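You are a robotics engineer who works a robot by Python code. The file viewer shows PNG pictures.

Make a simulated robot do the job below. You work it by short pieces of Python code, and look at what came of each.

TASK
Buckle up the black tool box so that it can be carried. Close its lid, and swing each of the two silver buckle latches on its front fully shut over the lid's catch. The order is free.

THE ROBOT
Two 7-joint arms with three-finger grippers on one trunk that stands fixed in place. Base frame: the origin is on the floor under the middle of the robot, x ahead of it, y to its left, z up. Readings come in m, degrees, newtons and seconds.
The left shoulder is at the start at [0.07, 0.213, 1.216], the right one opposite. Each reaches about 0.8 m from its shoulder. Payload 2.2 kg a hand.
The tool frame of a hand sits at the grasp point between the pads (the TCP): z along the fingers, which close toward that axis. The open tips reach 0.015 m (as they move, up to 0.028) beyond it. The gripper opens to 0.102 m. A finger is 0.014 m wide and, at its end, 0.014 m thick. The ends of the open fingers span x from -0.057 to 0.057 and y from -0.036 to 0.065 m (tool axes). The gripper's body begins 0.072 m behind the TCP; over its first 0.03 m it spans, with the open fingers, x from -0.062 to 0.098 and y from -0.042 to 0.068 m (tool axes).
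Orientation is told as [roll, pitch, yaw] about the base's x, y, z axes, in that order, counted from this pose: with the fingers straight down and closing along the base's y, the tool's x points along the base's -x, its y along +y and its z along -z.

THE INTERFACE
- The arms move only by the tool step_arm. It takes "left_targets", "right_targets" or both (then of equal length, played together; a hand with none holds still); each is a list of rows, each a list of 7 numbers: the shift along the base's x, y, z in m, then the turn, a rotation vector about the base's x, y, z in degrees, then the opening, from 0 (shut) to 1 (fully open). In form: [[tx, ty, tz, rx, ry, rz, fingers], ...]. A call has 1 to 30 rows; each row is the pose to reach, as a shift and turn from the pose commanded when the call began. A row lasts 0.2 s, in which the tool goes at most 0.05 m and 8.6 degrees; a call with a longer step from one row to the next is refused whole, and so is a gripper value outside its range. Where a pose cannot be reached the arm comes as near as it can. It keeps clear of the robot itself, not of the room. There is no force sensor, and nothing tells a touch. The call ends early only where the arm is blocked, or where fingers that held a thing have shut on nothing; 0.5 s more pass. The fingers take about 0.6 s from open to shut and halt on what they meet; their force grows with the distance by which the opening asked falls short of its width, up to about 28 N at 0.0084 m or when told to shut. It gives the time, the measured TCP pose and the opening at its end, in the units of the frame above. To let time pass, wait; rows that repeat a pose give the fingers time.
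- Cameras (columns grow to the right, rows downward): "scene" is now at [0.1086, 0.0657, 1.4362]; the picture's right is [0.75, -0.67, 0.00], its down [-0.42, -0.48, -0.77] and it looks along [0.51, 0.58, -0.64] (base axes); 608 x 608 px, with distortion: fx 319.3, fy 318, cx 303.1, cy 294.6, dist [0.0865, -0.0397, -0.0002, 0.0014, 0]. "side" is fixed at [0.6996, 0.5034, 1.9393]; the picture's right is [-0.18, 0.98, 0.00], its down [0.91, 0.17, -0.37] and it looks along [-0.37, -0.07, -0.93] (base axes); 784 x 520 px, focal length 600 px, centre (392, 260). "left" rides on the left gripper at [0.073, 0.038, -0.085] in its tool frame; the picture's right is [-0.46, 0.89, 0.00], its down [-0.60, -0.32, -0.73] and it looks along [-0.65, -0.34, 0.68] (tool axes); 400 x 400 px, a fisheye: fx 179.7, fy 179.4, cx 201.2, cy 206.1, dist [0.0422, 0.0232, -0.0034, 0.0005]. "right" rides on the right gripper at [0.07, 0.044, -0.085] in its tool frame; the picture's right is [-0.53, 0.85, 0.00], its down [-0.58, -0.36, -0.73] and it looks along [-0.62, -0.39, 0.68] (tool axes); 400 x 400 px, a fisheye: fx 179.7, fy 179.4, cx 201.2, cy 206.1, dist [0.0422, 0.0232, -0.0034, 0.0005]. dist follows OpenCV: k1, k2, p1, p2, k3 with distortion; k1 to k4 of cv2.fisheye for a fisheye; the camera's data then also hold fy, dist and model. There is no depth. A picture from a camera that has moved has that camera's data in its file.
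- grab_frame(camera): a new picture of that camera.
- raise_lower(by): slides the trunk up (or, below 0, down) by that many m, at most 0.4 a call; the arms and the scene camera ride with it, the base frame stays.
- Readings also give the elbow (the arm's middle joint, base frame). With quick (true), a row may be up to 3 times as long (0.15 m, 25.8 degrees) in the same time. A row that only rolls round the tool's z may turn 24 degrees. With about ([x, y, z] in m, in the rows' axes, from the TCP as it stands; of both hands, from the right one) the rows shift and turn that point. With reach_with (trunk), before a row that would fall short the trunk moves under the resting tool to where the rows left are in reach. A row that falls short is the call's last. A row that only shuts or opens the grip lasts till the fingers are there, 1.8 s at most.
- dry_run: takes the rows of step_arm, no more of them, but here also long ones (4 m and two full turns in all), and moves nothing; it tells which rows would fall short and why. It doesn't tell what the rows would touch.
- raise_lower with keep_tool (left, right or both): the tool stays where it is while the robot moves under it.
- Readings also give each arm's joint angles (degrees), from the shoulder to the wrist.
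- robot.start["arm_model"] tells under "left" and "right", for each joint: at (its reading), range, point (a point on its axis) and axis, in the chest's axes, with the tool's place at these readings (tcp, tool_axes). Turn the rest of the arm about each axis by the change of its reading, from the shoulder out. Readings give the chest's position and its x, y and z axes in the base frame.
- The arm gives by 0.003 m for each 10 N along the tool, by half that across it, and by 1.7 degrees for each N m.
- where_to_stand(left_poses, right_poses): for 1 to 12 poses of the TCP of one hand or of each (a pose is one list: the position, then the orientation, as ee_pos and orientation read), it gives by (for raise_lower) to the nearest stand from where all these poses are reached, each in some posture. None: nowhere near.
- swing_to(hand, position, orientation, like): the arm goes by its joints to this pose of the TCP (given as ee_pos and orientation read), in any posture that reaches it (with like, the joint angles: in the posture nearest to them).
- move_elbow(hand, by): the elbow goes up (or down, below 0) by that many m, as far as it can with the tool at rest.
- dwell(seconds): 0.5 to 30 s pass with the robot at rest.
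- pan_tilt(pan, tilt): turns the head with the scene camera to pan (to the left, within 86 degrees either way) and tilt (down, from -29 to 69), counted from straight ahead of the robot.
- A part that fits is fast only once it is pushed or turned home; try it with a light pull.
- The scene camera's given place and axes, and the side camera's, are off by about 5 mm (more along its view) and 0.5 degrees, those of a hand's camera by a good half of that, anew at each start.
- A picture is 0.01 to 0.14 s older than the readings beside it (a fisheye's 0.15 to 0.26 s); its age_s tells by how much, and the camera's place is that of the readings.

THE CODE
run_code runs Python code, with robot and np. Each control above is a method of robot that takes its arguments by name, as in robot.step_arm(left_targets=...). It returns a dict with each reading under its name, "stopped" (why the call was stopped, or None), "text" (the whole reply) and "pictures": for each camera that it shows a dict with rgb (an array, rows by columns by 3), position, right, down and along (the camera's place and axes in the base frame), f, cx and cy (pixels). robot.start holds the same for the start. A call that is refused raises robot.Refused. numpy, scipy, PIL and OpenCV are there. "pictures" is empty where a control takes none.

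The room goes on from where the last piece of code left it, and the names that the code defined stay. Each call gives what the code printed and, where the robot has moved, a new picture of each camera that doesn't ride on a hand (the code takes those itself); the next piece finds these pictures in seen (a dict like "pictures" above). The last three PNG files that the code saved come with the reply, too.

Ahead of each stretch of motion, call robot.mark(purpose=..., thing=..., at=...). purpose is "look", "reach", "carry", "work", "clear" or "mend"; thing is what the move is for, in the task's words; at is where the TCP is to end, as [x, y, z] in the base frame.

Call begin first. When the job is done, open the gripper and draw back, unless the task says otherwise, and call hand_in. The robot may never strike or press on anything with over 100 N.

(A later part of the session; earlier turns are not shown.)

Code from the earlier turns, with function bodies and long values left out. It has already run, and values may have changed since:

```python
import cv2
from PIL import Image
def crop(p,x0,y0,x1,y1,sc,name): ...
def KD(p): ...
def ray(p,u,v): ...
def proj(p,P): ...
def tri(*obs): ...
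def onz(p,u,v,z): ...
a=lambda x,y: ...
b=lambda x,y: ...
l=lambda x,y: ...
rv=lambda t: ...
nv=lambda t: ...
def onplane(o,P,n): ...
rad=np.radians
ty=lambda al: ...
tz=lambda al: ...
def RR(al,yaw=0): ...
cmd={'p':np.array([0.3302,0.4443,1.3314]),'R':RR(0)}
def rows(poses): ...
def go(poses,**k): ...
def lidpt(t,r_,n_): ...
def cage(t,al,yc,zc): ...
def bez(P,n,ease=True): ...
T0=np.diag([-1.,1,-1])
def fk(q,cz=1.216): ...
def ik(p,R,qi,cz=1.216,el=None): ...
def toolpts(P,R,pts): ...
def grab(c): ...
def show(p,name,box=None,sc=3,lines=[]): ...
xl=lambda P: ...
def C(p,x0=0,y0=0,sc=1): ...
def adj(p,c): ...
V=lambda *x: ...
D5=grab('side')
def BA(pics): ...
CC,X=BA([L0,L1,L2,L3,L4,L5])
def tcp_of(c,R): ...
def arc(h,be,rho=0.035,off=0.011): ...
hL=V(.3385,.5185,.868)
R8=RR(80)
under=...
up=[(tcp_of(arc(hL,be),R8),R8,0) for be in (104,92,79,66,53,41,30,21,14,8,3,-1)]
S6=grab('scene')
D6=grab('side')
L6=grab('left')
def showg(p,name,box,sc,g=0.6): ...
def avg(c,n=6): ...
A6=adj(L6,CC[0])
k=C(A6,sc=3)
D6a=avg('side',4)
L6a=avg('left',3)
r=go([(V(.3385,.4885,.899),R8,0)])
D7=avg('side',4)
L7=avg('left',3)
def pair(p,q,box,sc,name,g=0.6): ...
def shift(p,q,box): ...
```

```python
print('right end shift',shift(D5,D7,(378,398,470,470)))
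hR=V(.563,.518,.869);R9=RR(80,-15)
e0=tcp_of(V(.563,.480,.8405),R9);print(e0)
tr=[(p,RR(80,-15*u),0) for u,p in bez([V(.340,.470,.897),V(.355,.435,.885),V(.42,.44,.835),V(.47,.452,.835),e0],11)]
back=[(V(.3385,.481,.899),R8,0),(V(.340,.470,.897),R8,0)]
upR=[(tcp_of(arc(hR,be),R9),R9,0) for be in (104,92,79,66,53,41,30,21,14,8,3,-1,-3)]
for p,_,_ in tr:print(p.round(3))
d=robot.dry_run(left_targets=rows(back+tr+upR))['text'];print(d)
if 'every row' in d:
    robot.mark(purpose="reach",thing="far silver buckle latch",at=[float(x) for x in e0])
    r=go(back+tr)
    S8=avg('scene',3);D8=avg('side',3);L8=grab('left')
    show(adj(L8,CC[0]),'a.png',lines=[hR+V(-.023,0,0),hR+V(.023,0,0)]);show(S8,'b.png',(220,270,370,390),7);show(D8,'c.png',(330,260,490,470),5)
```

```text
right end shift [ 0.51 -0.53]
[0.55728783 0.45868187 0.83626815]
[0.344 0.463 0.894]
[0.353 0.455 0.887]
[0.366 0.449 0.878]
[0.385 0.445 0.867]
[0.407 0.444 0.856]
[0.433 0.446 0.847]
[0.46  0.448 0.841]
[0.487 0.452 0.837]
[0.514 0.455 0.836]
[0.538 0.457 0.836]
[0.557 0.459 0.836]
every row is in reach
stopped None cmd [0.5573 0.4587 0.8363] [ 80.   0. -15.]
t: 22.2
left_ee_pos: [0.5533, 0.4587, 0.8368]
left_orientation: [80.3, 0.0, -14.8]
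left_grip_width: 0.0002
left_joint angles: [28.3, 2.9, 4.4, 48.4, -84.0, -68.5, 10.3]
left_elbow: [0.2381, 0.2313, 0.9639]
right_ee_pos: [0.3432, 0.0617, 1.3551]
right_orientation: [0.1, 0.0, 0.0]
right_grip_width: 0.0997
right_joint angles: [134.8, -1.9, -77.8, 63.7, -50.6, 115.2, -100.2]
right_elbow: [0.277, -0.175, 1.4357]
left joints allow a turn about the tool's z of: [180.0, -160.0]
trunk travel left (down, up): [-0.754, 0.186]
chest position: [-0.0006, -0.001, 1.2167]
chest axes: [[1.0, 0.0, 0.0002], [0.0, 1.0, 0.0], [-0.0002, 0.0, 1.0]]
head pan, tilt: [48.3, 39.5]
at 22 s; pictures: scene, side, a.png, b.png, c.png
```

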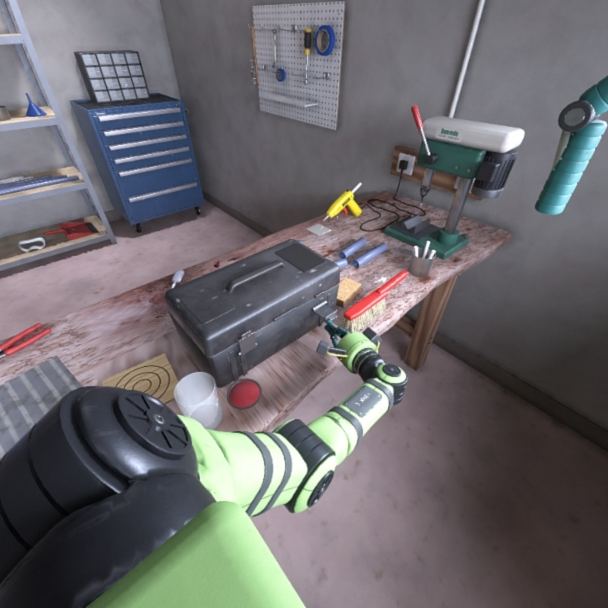

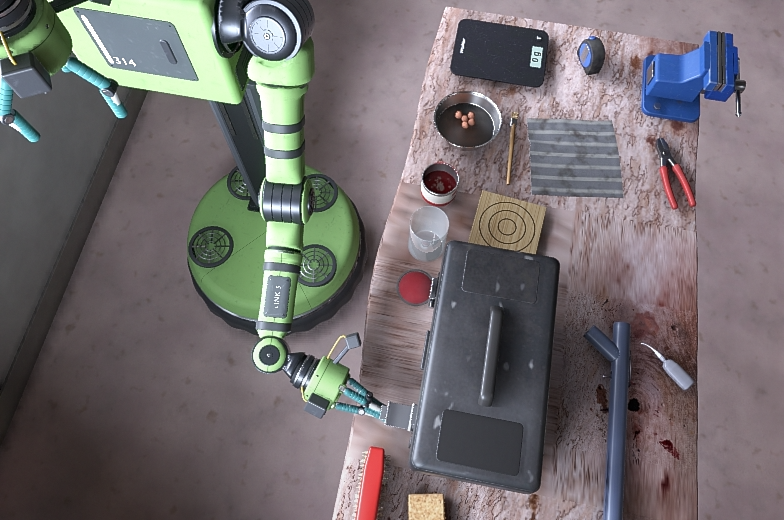

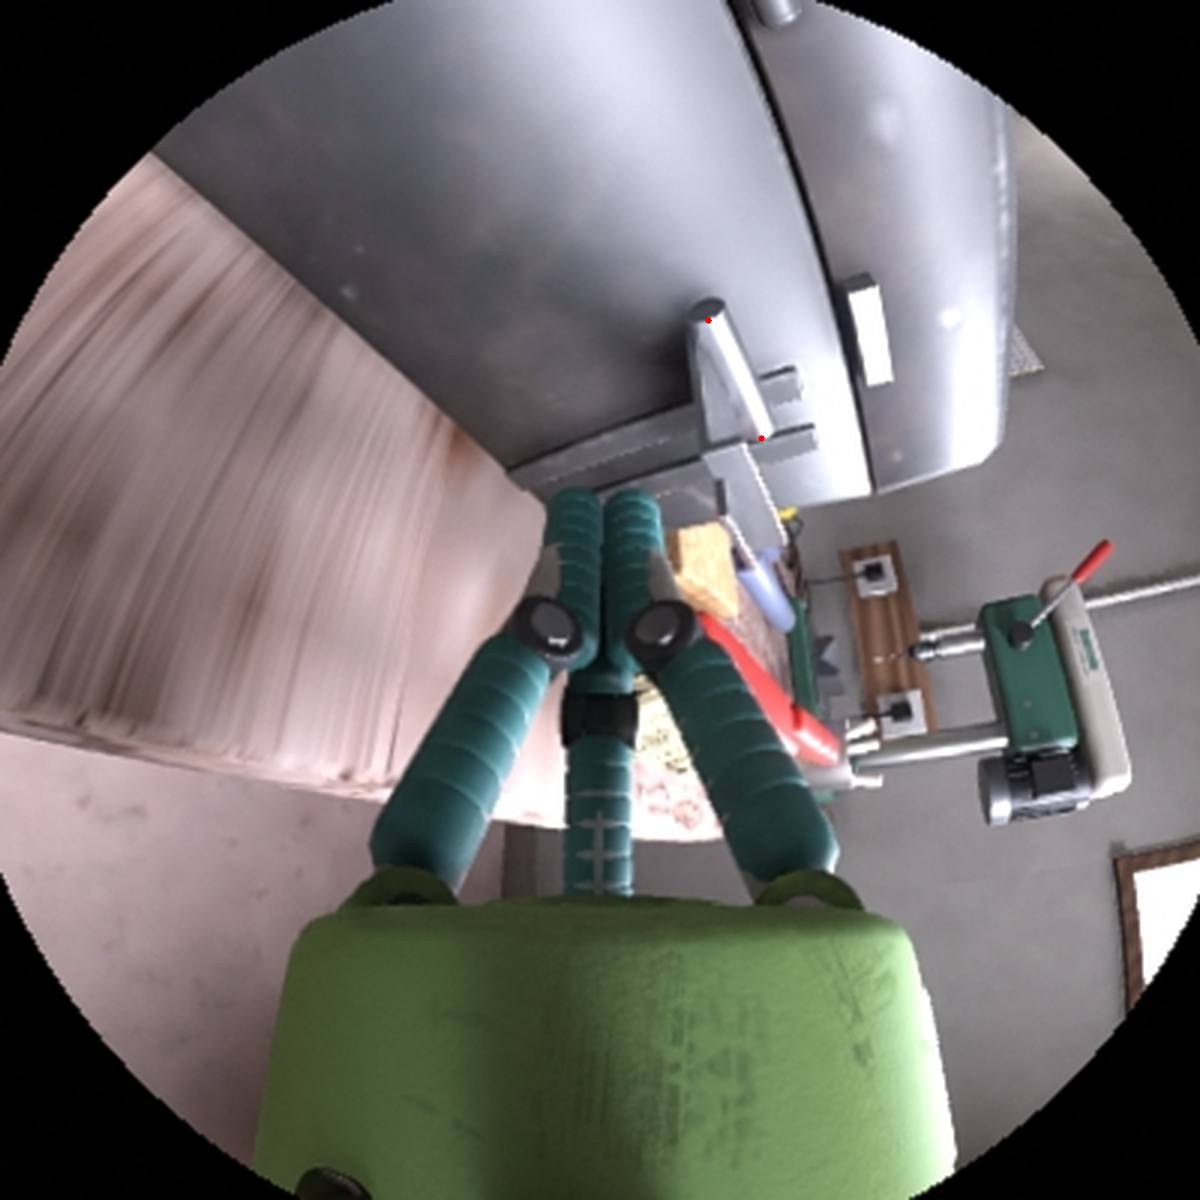

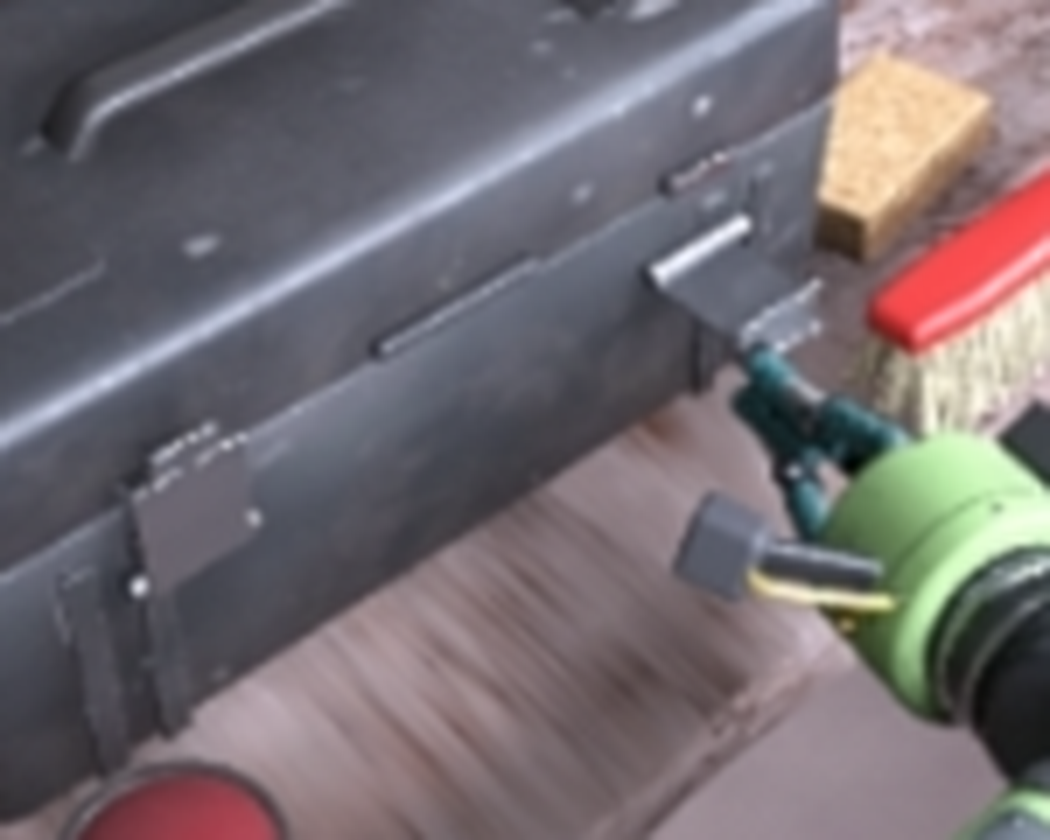

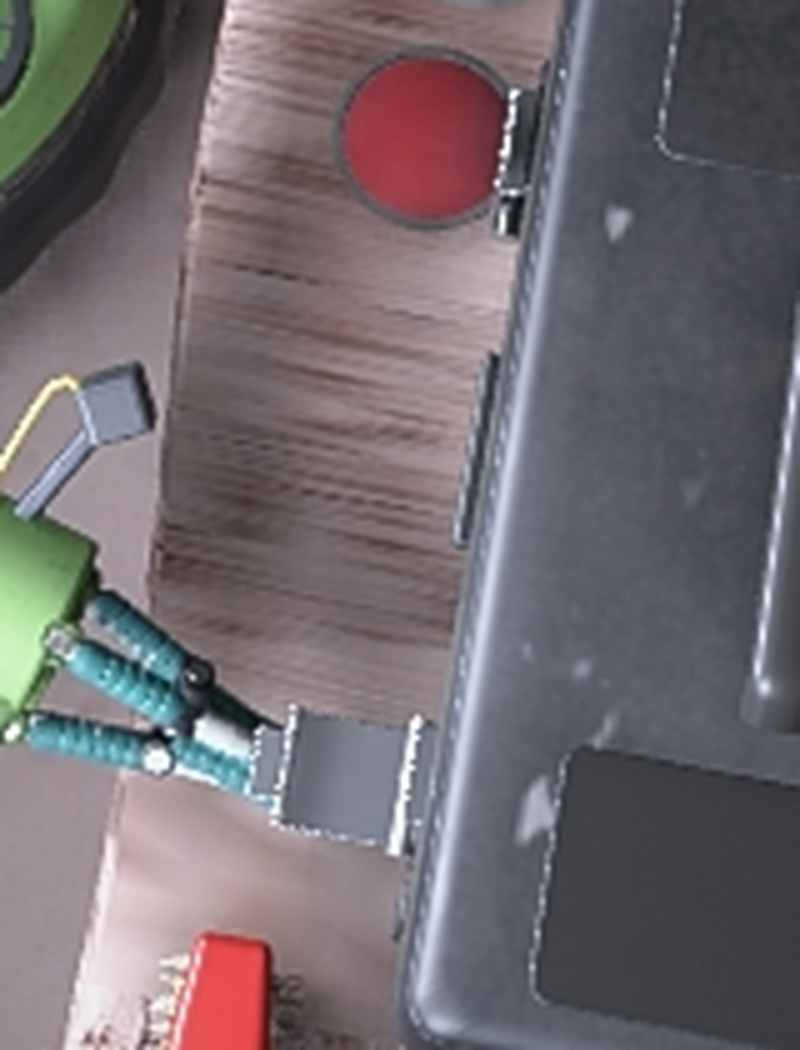

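```python
hR=V(.563,.5183,.870)
upR=[(tcp_of(arc(hR,be),R9),R9,0) for be in (104,92,79,66,53,41,30,21,14,8,3,-1,-3.5)]
robot.mark(purpose="work",thing="far silver buckle latch",at=[float(x) for x in upR[-1][0]])
r=go(upR)
S9=avg('scene',3);D9=avg('side',3);L9=avg('left',3)
print('box shift',shift(D8,D9,(430,395,535,480)))
show(L9,'a.png');showg(L9,'b.png',(150,115,260,195),10,.8);show(D9,'c.png',(330,260,490,470),5)
```

```text
stopped None cmd [0.5573 0.4881 0.9014] [ 80.   0. -15.]
t: 25.1
left_ee_pos: [0.558, 0.4862, 0.9005]
left_orientation: [80.0, -0.1, -15.1]
left_grip_width: 0.0002
left_joint angles: [26.0, 4.5, 7.9, 65.2, -77.8, -66.6, -6.2]
left_elbow: [0.2287, 0.2426, 0.9578]
right_ee_pos: [0.3448, 0.0601, 1.3544]
right_orientation: [0.2, 0.0, 0.0]
right_grip_width: 0.0997
right_joint angles: [134.8, -1.9, -77.7, 63.7, -50.6, 115.2, -100.2]
right_elbow: [0.277, -0.175, 1.4357]
left joints allow a turn about the tool's z of: [170.0, -180.0]
trunk travel left (down, up): [-0.754, 0.186]
chest position: [-0.0003, -0.0002, 1.2172]
chest axes: [[1.0, 0.0, 0.0002], [0.0, 1.0, 0.0008], [-0.0002, -0.0008, 1.0]]
head pan, tilt: [48.3, 39.5]
box shift [ 0.04 -0.  ]
at 25 s; pictures: scene, side, a.png, b.png, c.png
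```

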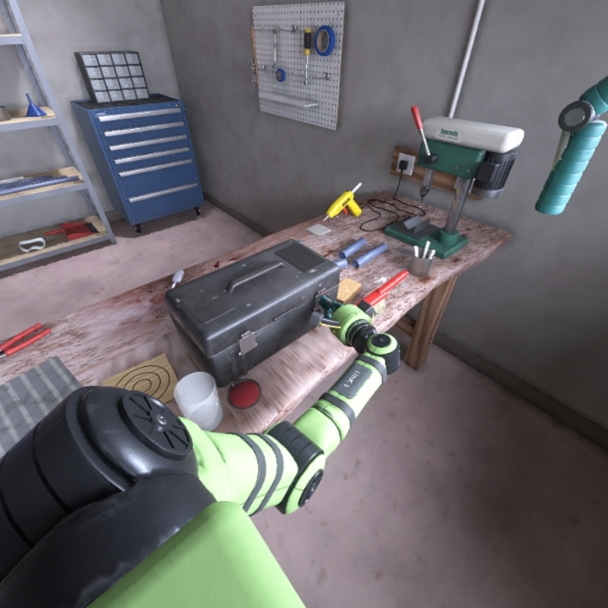

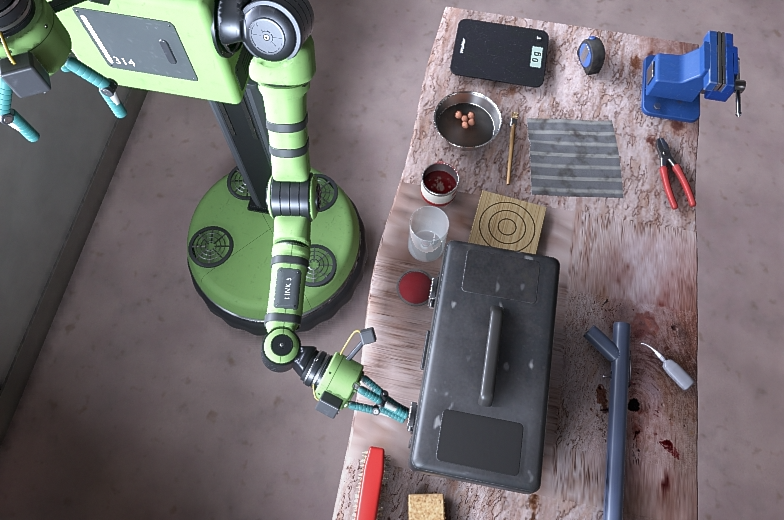

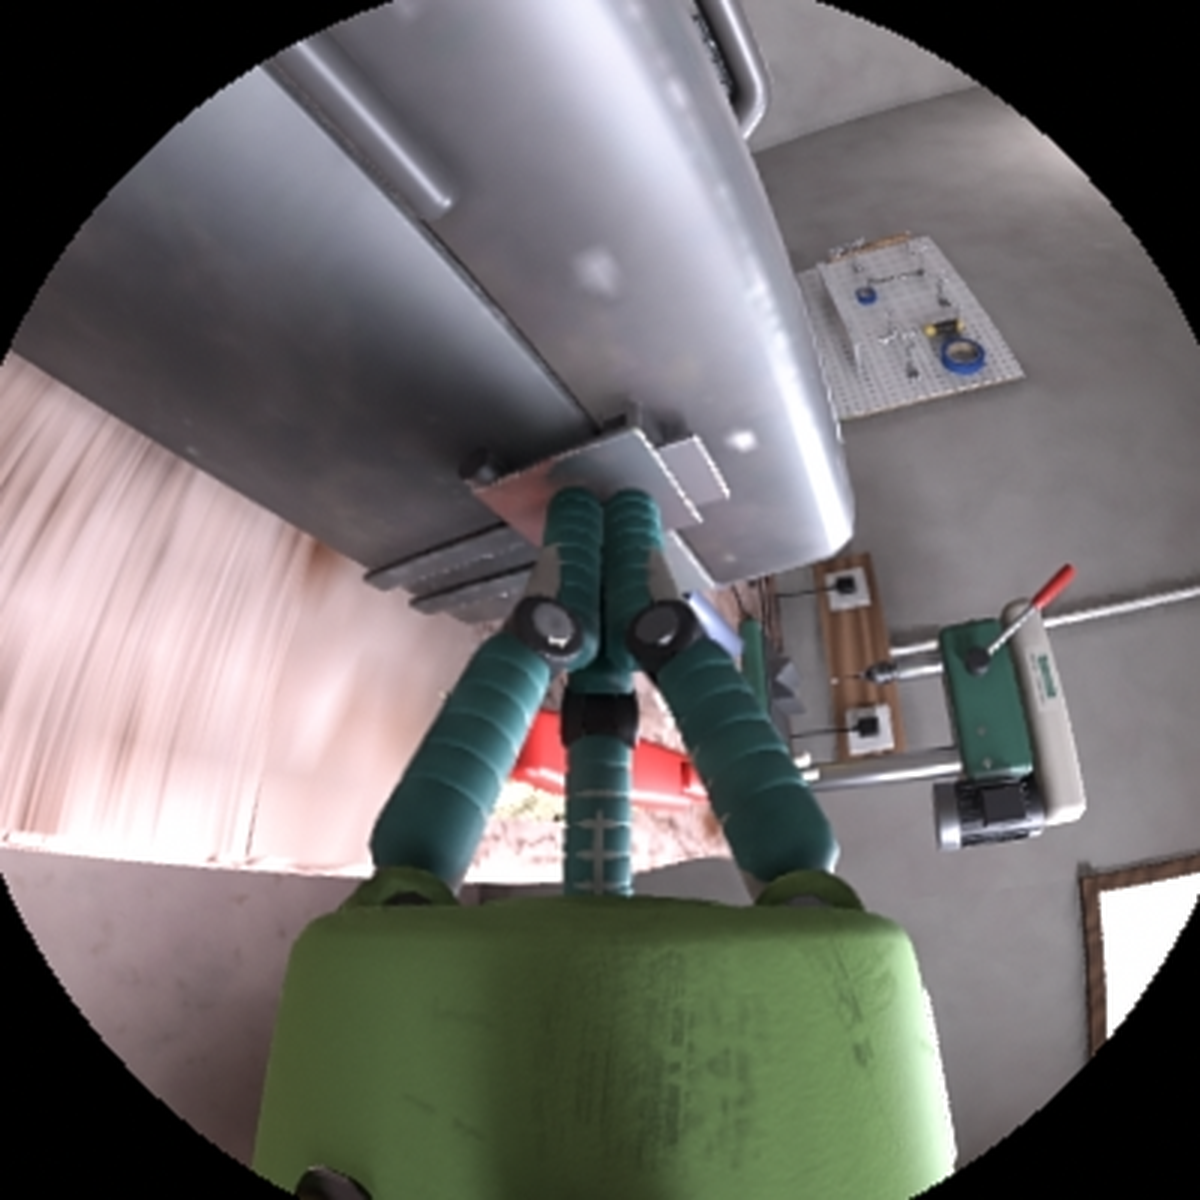

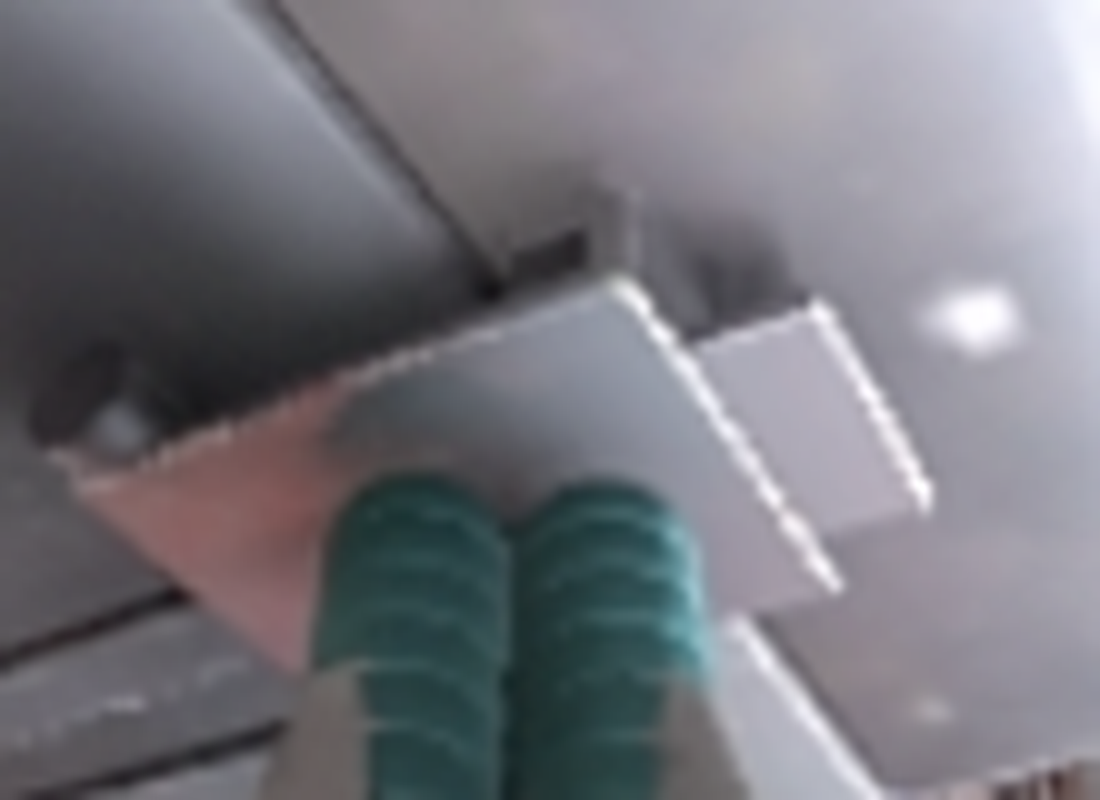

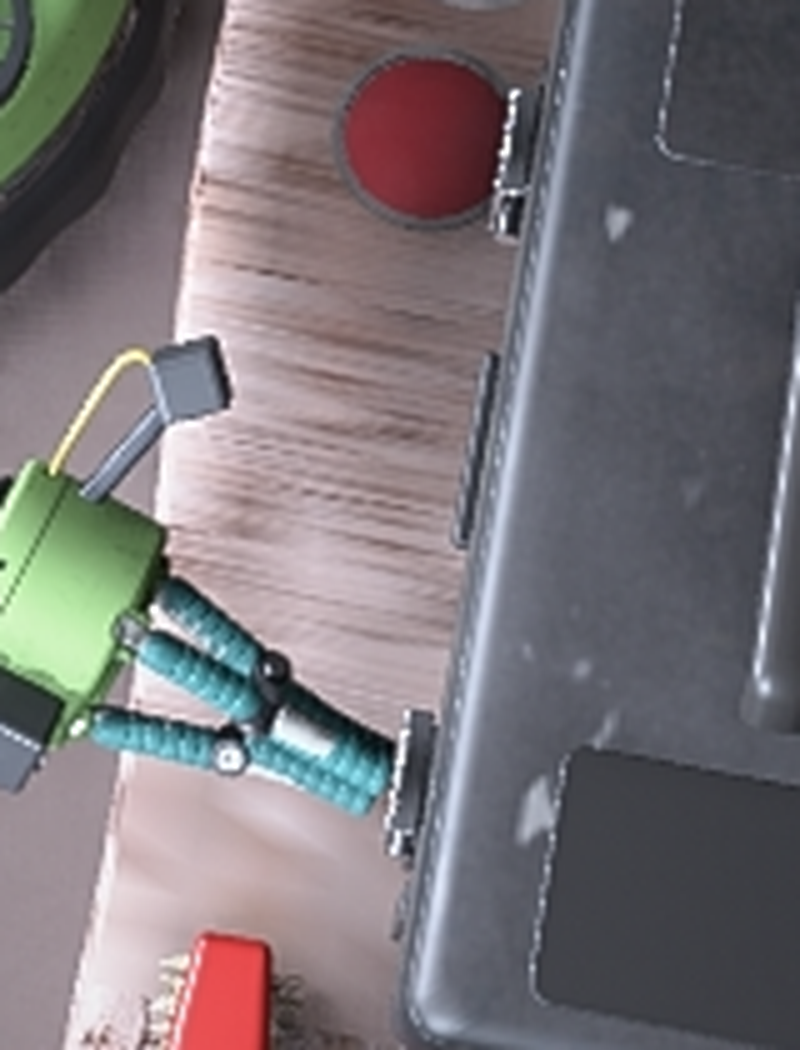

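```python
for nm,p,x,qs in [('near',L6,.319,[(140,462),(690,250),(695,190)]),('far',L9,.544,[(80,492),(622,285),(632,190)])]:
    k=C(adj(p,CC[0]),150,115,10);P=[onplane(k(*q),V(x,0,0),V(1,0,0)) for q in qs]
    print(nm,np.round(P,4),'angle out',np.degrees(np.arctan2(P[0][1]-P[1][1],P[1][2]-P[0][2])).round(1))
```

```text
near [[0.319  0.5109 0.8702]
 [0.319  0.5125 0.9166]
 [0.319  0.5213 0.9162]] angle out -2.0
far [[0.544  0.5165 0.8667]
 [0.544  0.5168 0.9141]
 [0.544  0.5259 0.9149]] angle out -0.3
at 25 s; pictures: none, as the robot has not moved
```

```python
pe=cmd['p']+V(0,.002,0)
robot.mark(purpose="work",thing="far silver buckle latch",at=[float(x) for x in pe])
r=go([(pe,R9,0)])
D10=avg('side',3);L10=avg('left',3)
print('box shift',shift(D9,D10,(430,395,535,480)))
print('hand cam: tab',shift(L9,L10,(220,140,246,170)),'spot',shift(L9,L10,(238,138,256,154)),'hinge',shift(L9,L10,(148,145,170,168)))
pair(L9,L10,(150,115,260,195),6,'a.png')
```

```text
stopped None cmd [0.5573 0.4901 0.9014] [ 80.   0. -15.]
t: 25.6
left_ee_pos: [0.5583, 0.4869, 0.9017]
left_orientation: [80.1, -0.1, -15.2]
left_grip_width: 0.0002
left_joint angles: [25.9, 4.5, 7.9, 65.3, -77.8, -66.4, -6.1]
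left_elbow: [0.2287, 0.2426, 0.9578]
right_ee_pos: [0.3451, 0.0601, 1.3543]
right_orientation: [0.2, 0.1, 0.0]
right_grip_width: 0.0997
right_joint angles: [134.8, -1.9, -77.8, 63.7, -50.6, 115.2, -100.2]
right_elbow: [0.277, -0.175, 1.4357]
left joints allow a turn about the tool's z of: [170.0, -170.0]
trunk travel left (down, up): [-0.754, 0.186]
chest position: [-0.0001, -0.0003, 1.2173]
chest axes: [[1.0, 0.0, 0.0], [0.0, 1.0, 0.0008], [0.0, -0.0008, 1.0]]
head pan, tilt: [48.3, 39.5]
box shift [0.26 0.17]
hand cam: tab [-0.19 -0.02] spot [-0.22 -0.01] hinge [-0.1   0.12]
at 26 s; pictures: scene, side, a.png
```

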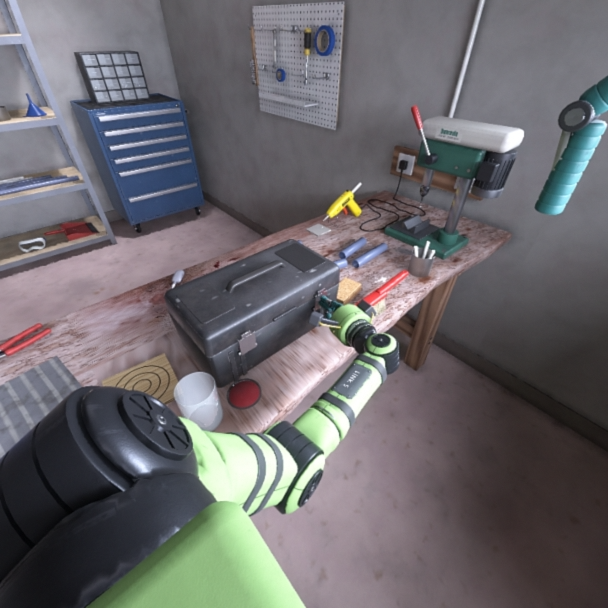

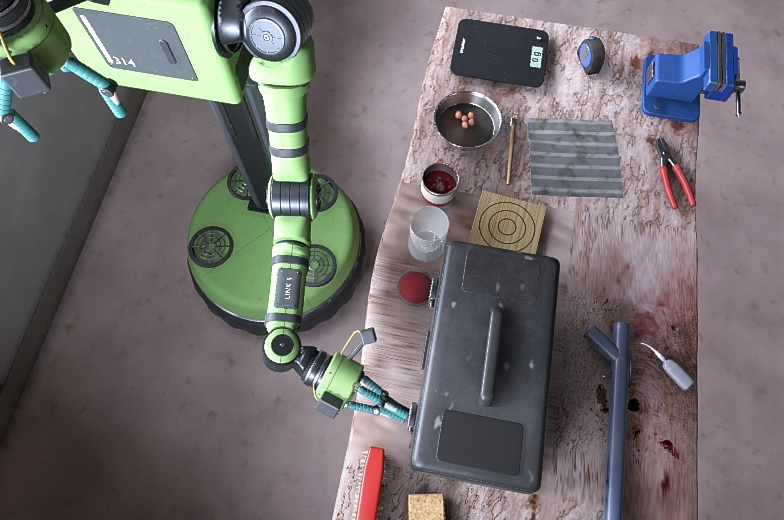

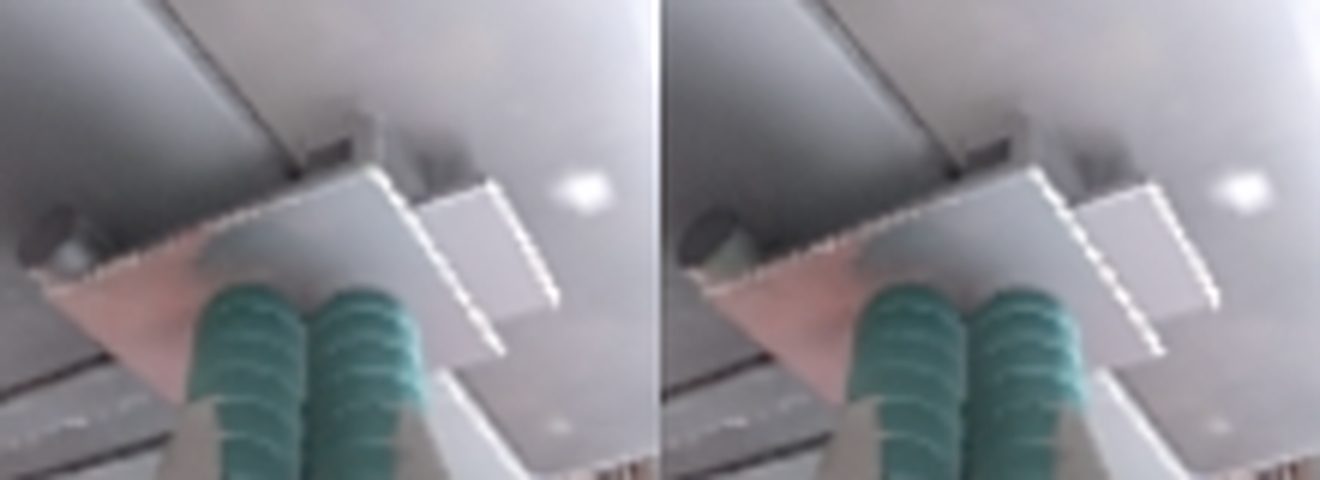

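```python
pf=V(.51,.37,.96)
robot.mark(purpose="clear",thing="black tool box",at=[float(x) for x in pf])
r=go([(p,R9,float(np.clip((u-.2)/.7,0,1))) for u,p in bez([cmd['p'],V(.552,.43,.908),pf],8)])
S11=avg('scene',4);D11=avg('side',4);L11=avg('left',3)
show(L11,'a.png');show(S11,'b.png',(210,270,360,390),7);showg(D11,'c.png',(385,260,465,450),6,.7)
```

```text
stopped None cmd [0.51 0.37 0.96] [ 80.   0. -15.]
t: 27.8
left_ee_pos: [0.5086, 0.3697, 0.9602]
left_orientation: [79.9, 0.0, -14.8]
left_grip_width: 0.0997
left_joint angles: [16.2, -8.5, 0.3, 91.9, -84.0, -78.7, -20.9]
left_elbow: [0.1818, 0.1688, 0.9406]
right_ee_pos: [0.3447, 0.0626, 1.3547]
right_orientation: [0.1, 0.1, 0.0]
right_grip_width: 0.0997
right_joint angles: [134.8, -1.9, -77.7, 63.7, -50.6, 115.2, -100.2]
right_elbow: [0.277, -0.175, 1.4357]
left joints allow a turn about the tool's z of: [150.0, -50.0]
trunk travel left (down, up): [-0.754, 0.186]
chest position: [-0.0004, -0.0, 1.2165]
chest axes: [[1.0, 0.0, -0.0002], [0.0, 1.0, -0.0002], [0.0002, 0.0002, 1.0]]
head pan, tilt: [48.3, 39.5]
at 28 s; pictures: scene, side, a.png, b.png, c.png
```

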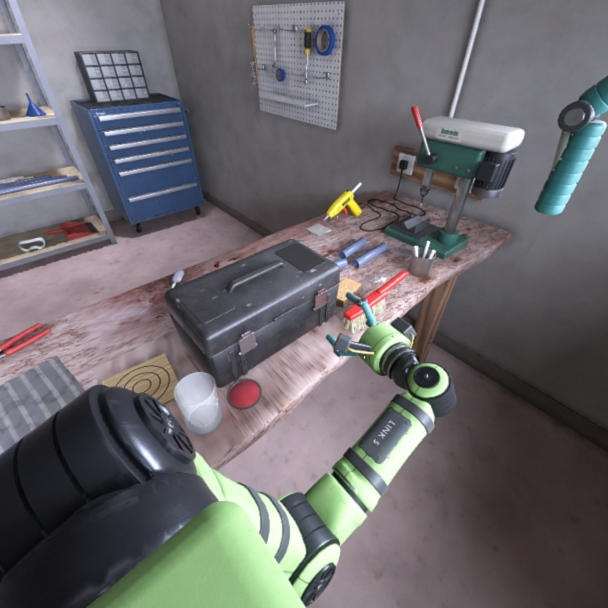

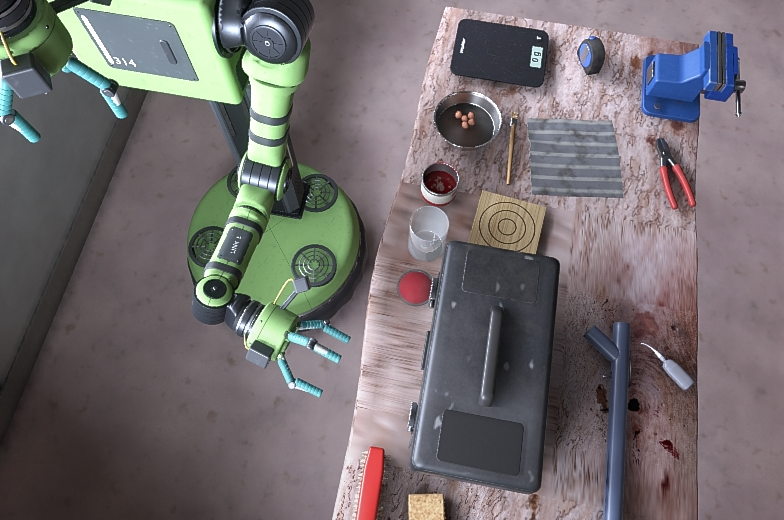

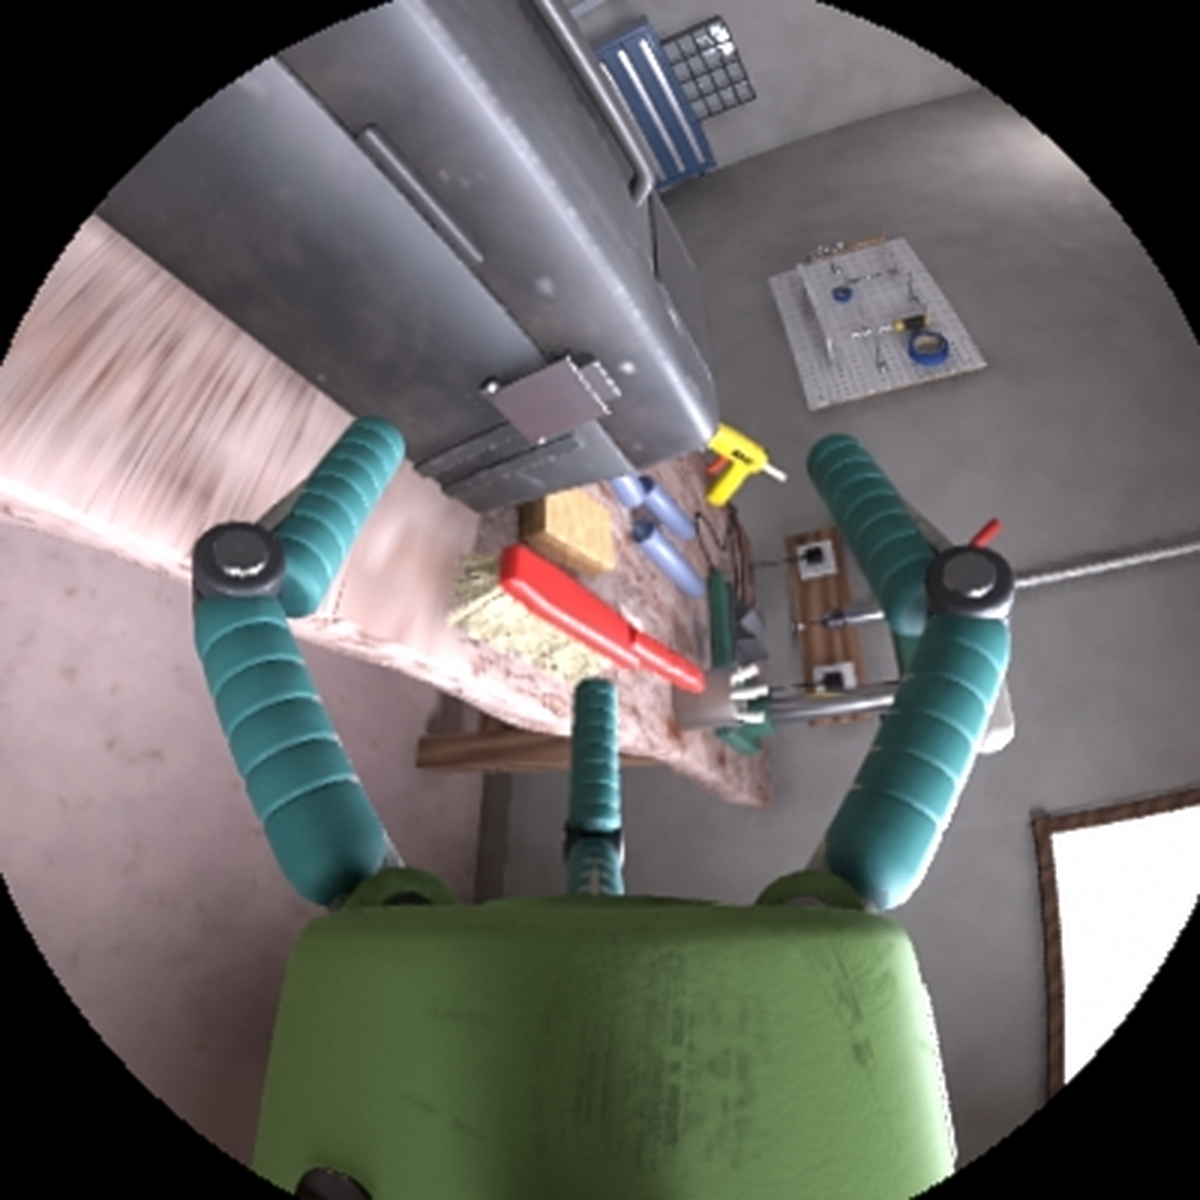

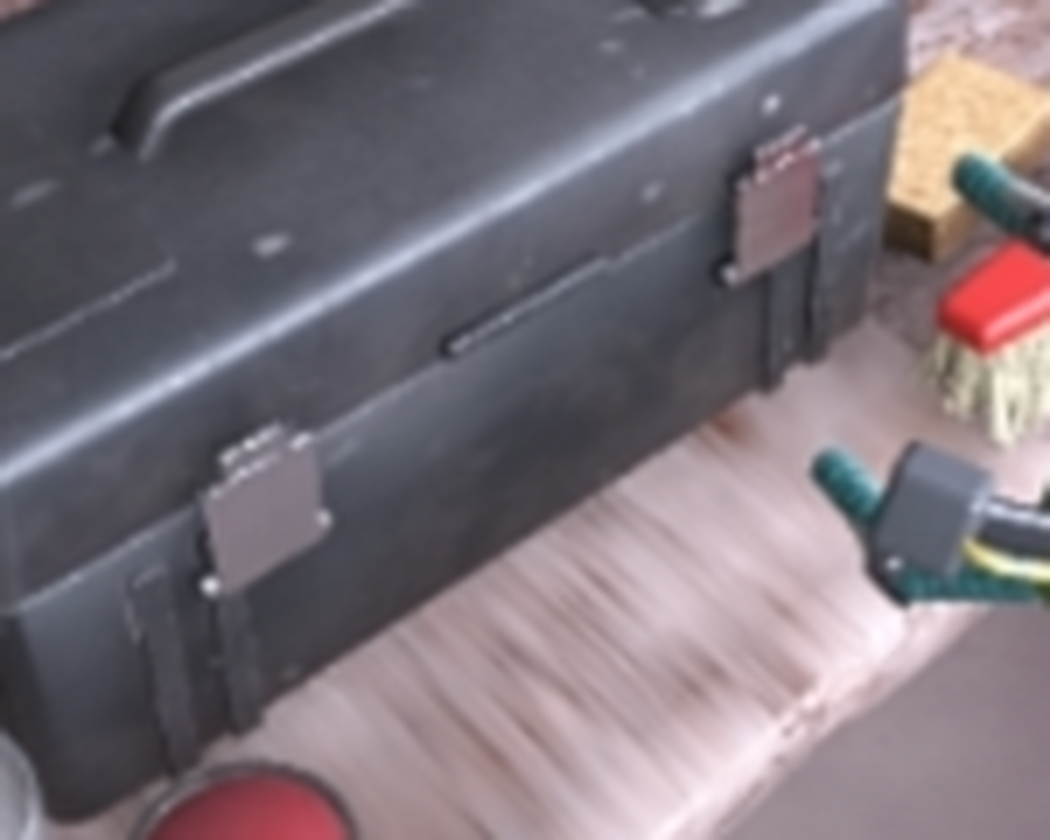

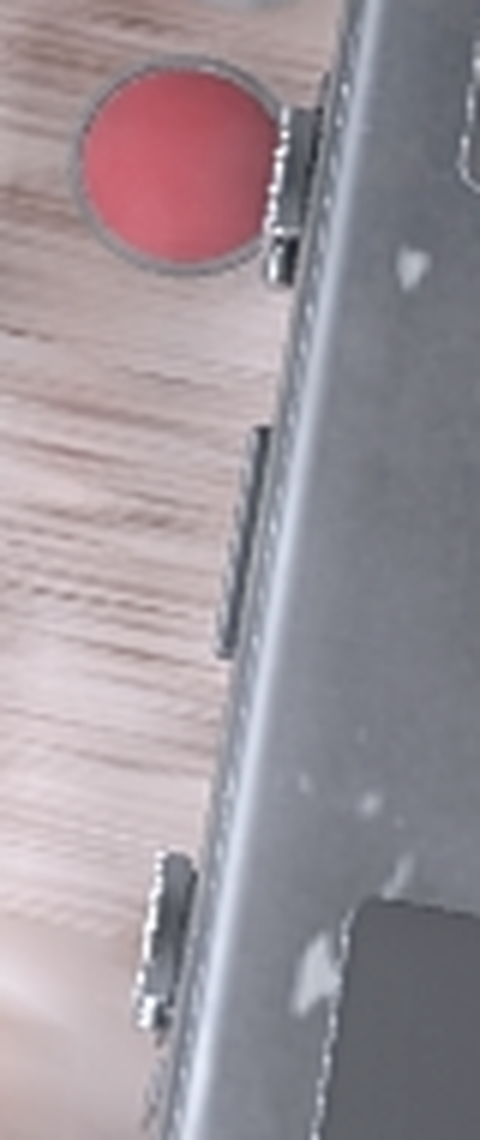

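Request:
hand_in()

```text
Handed in.
```

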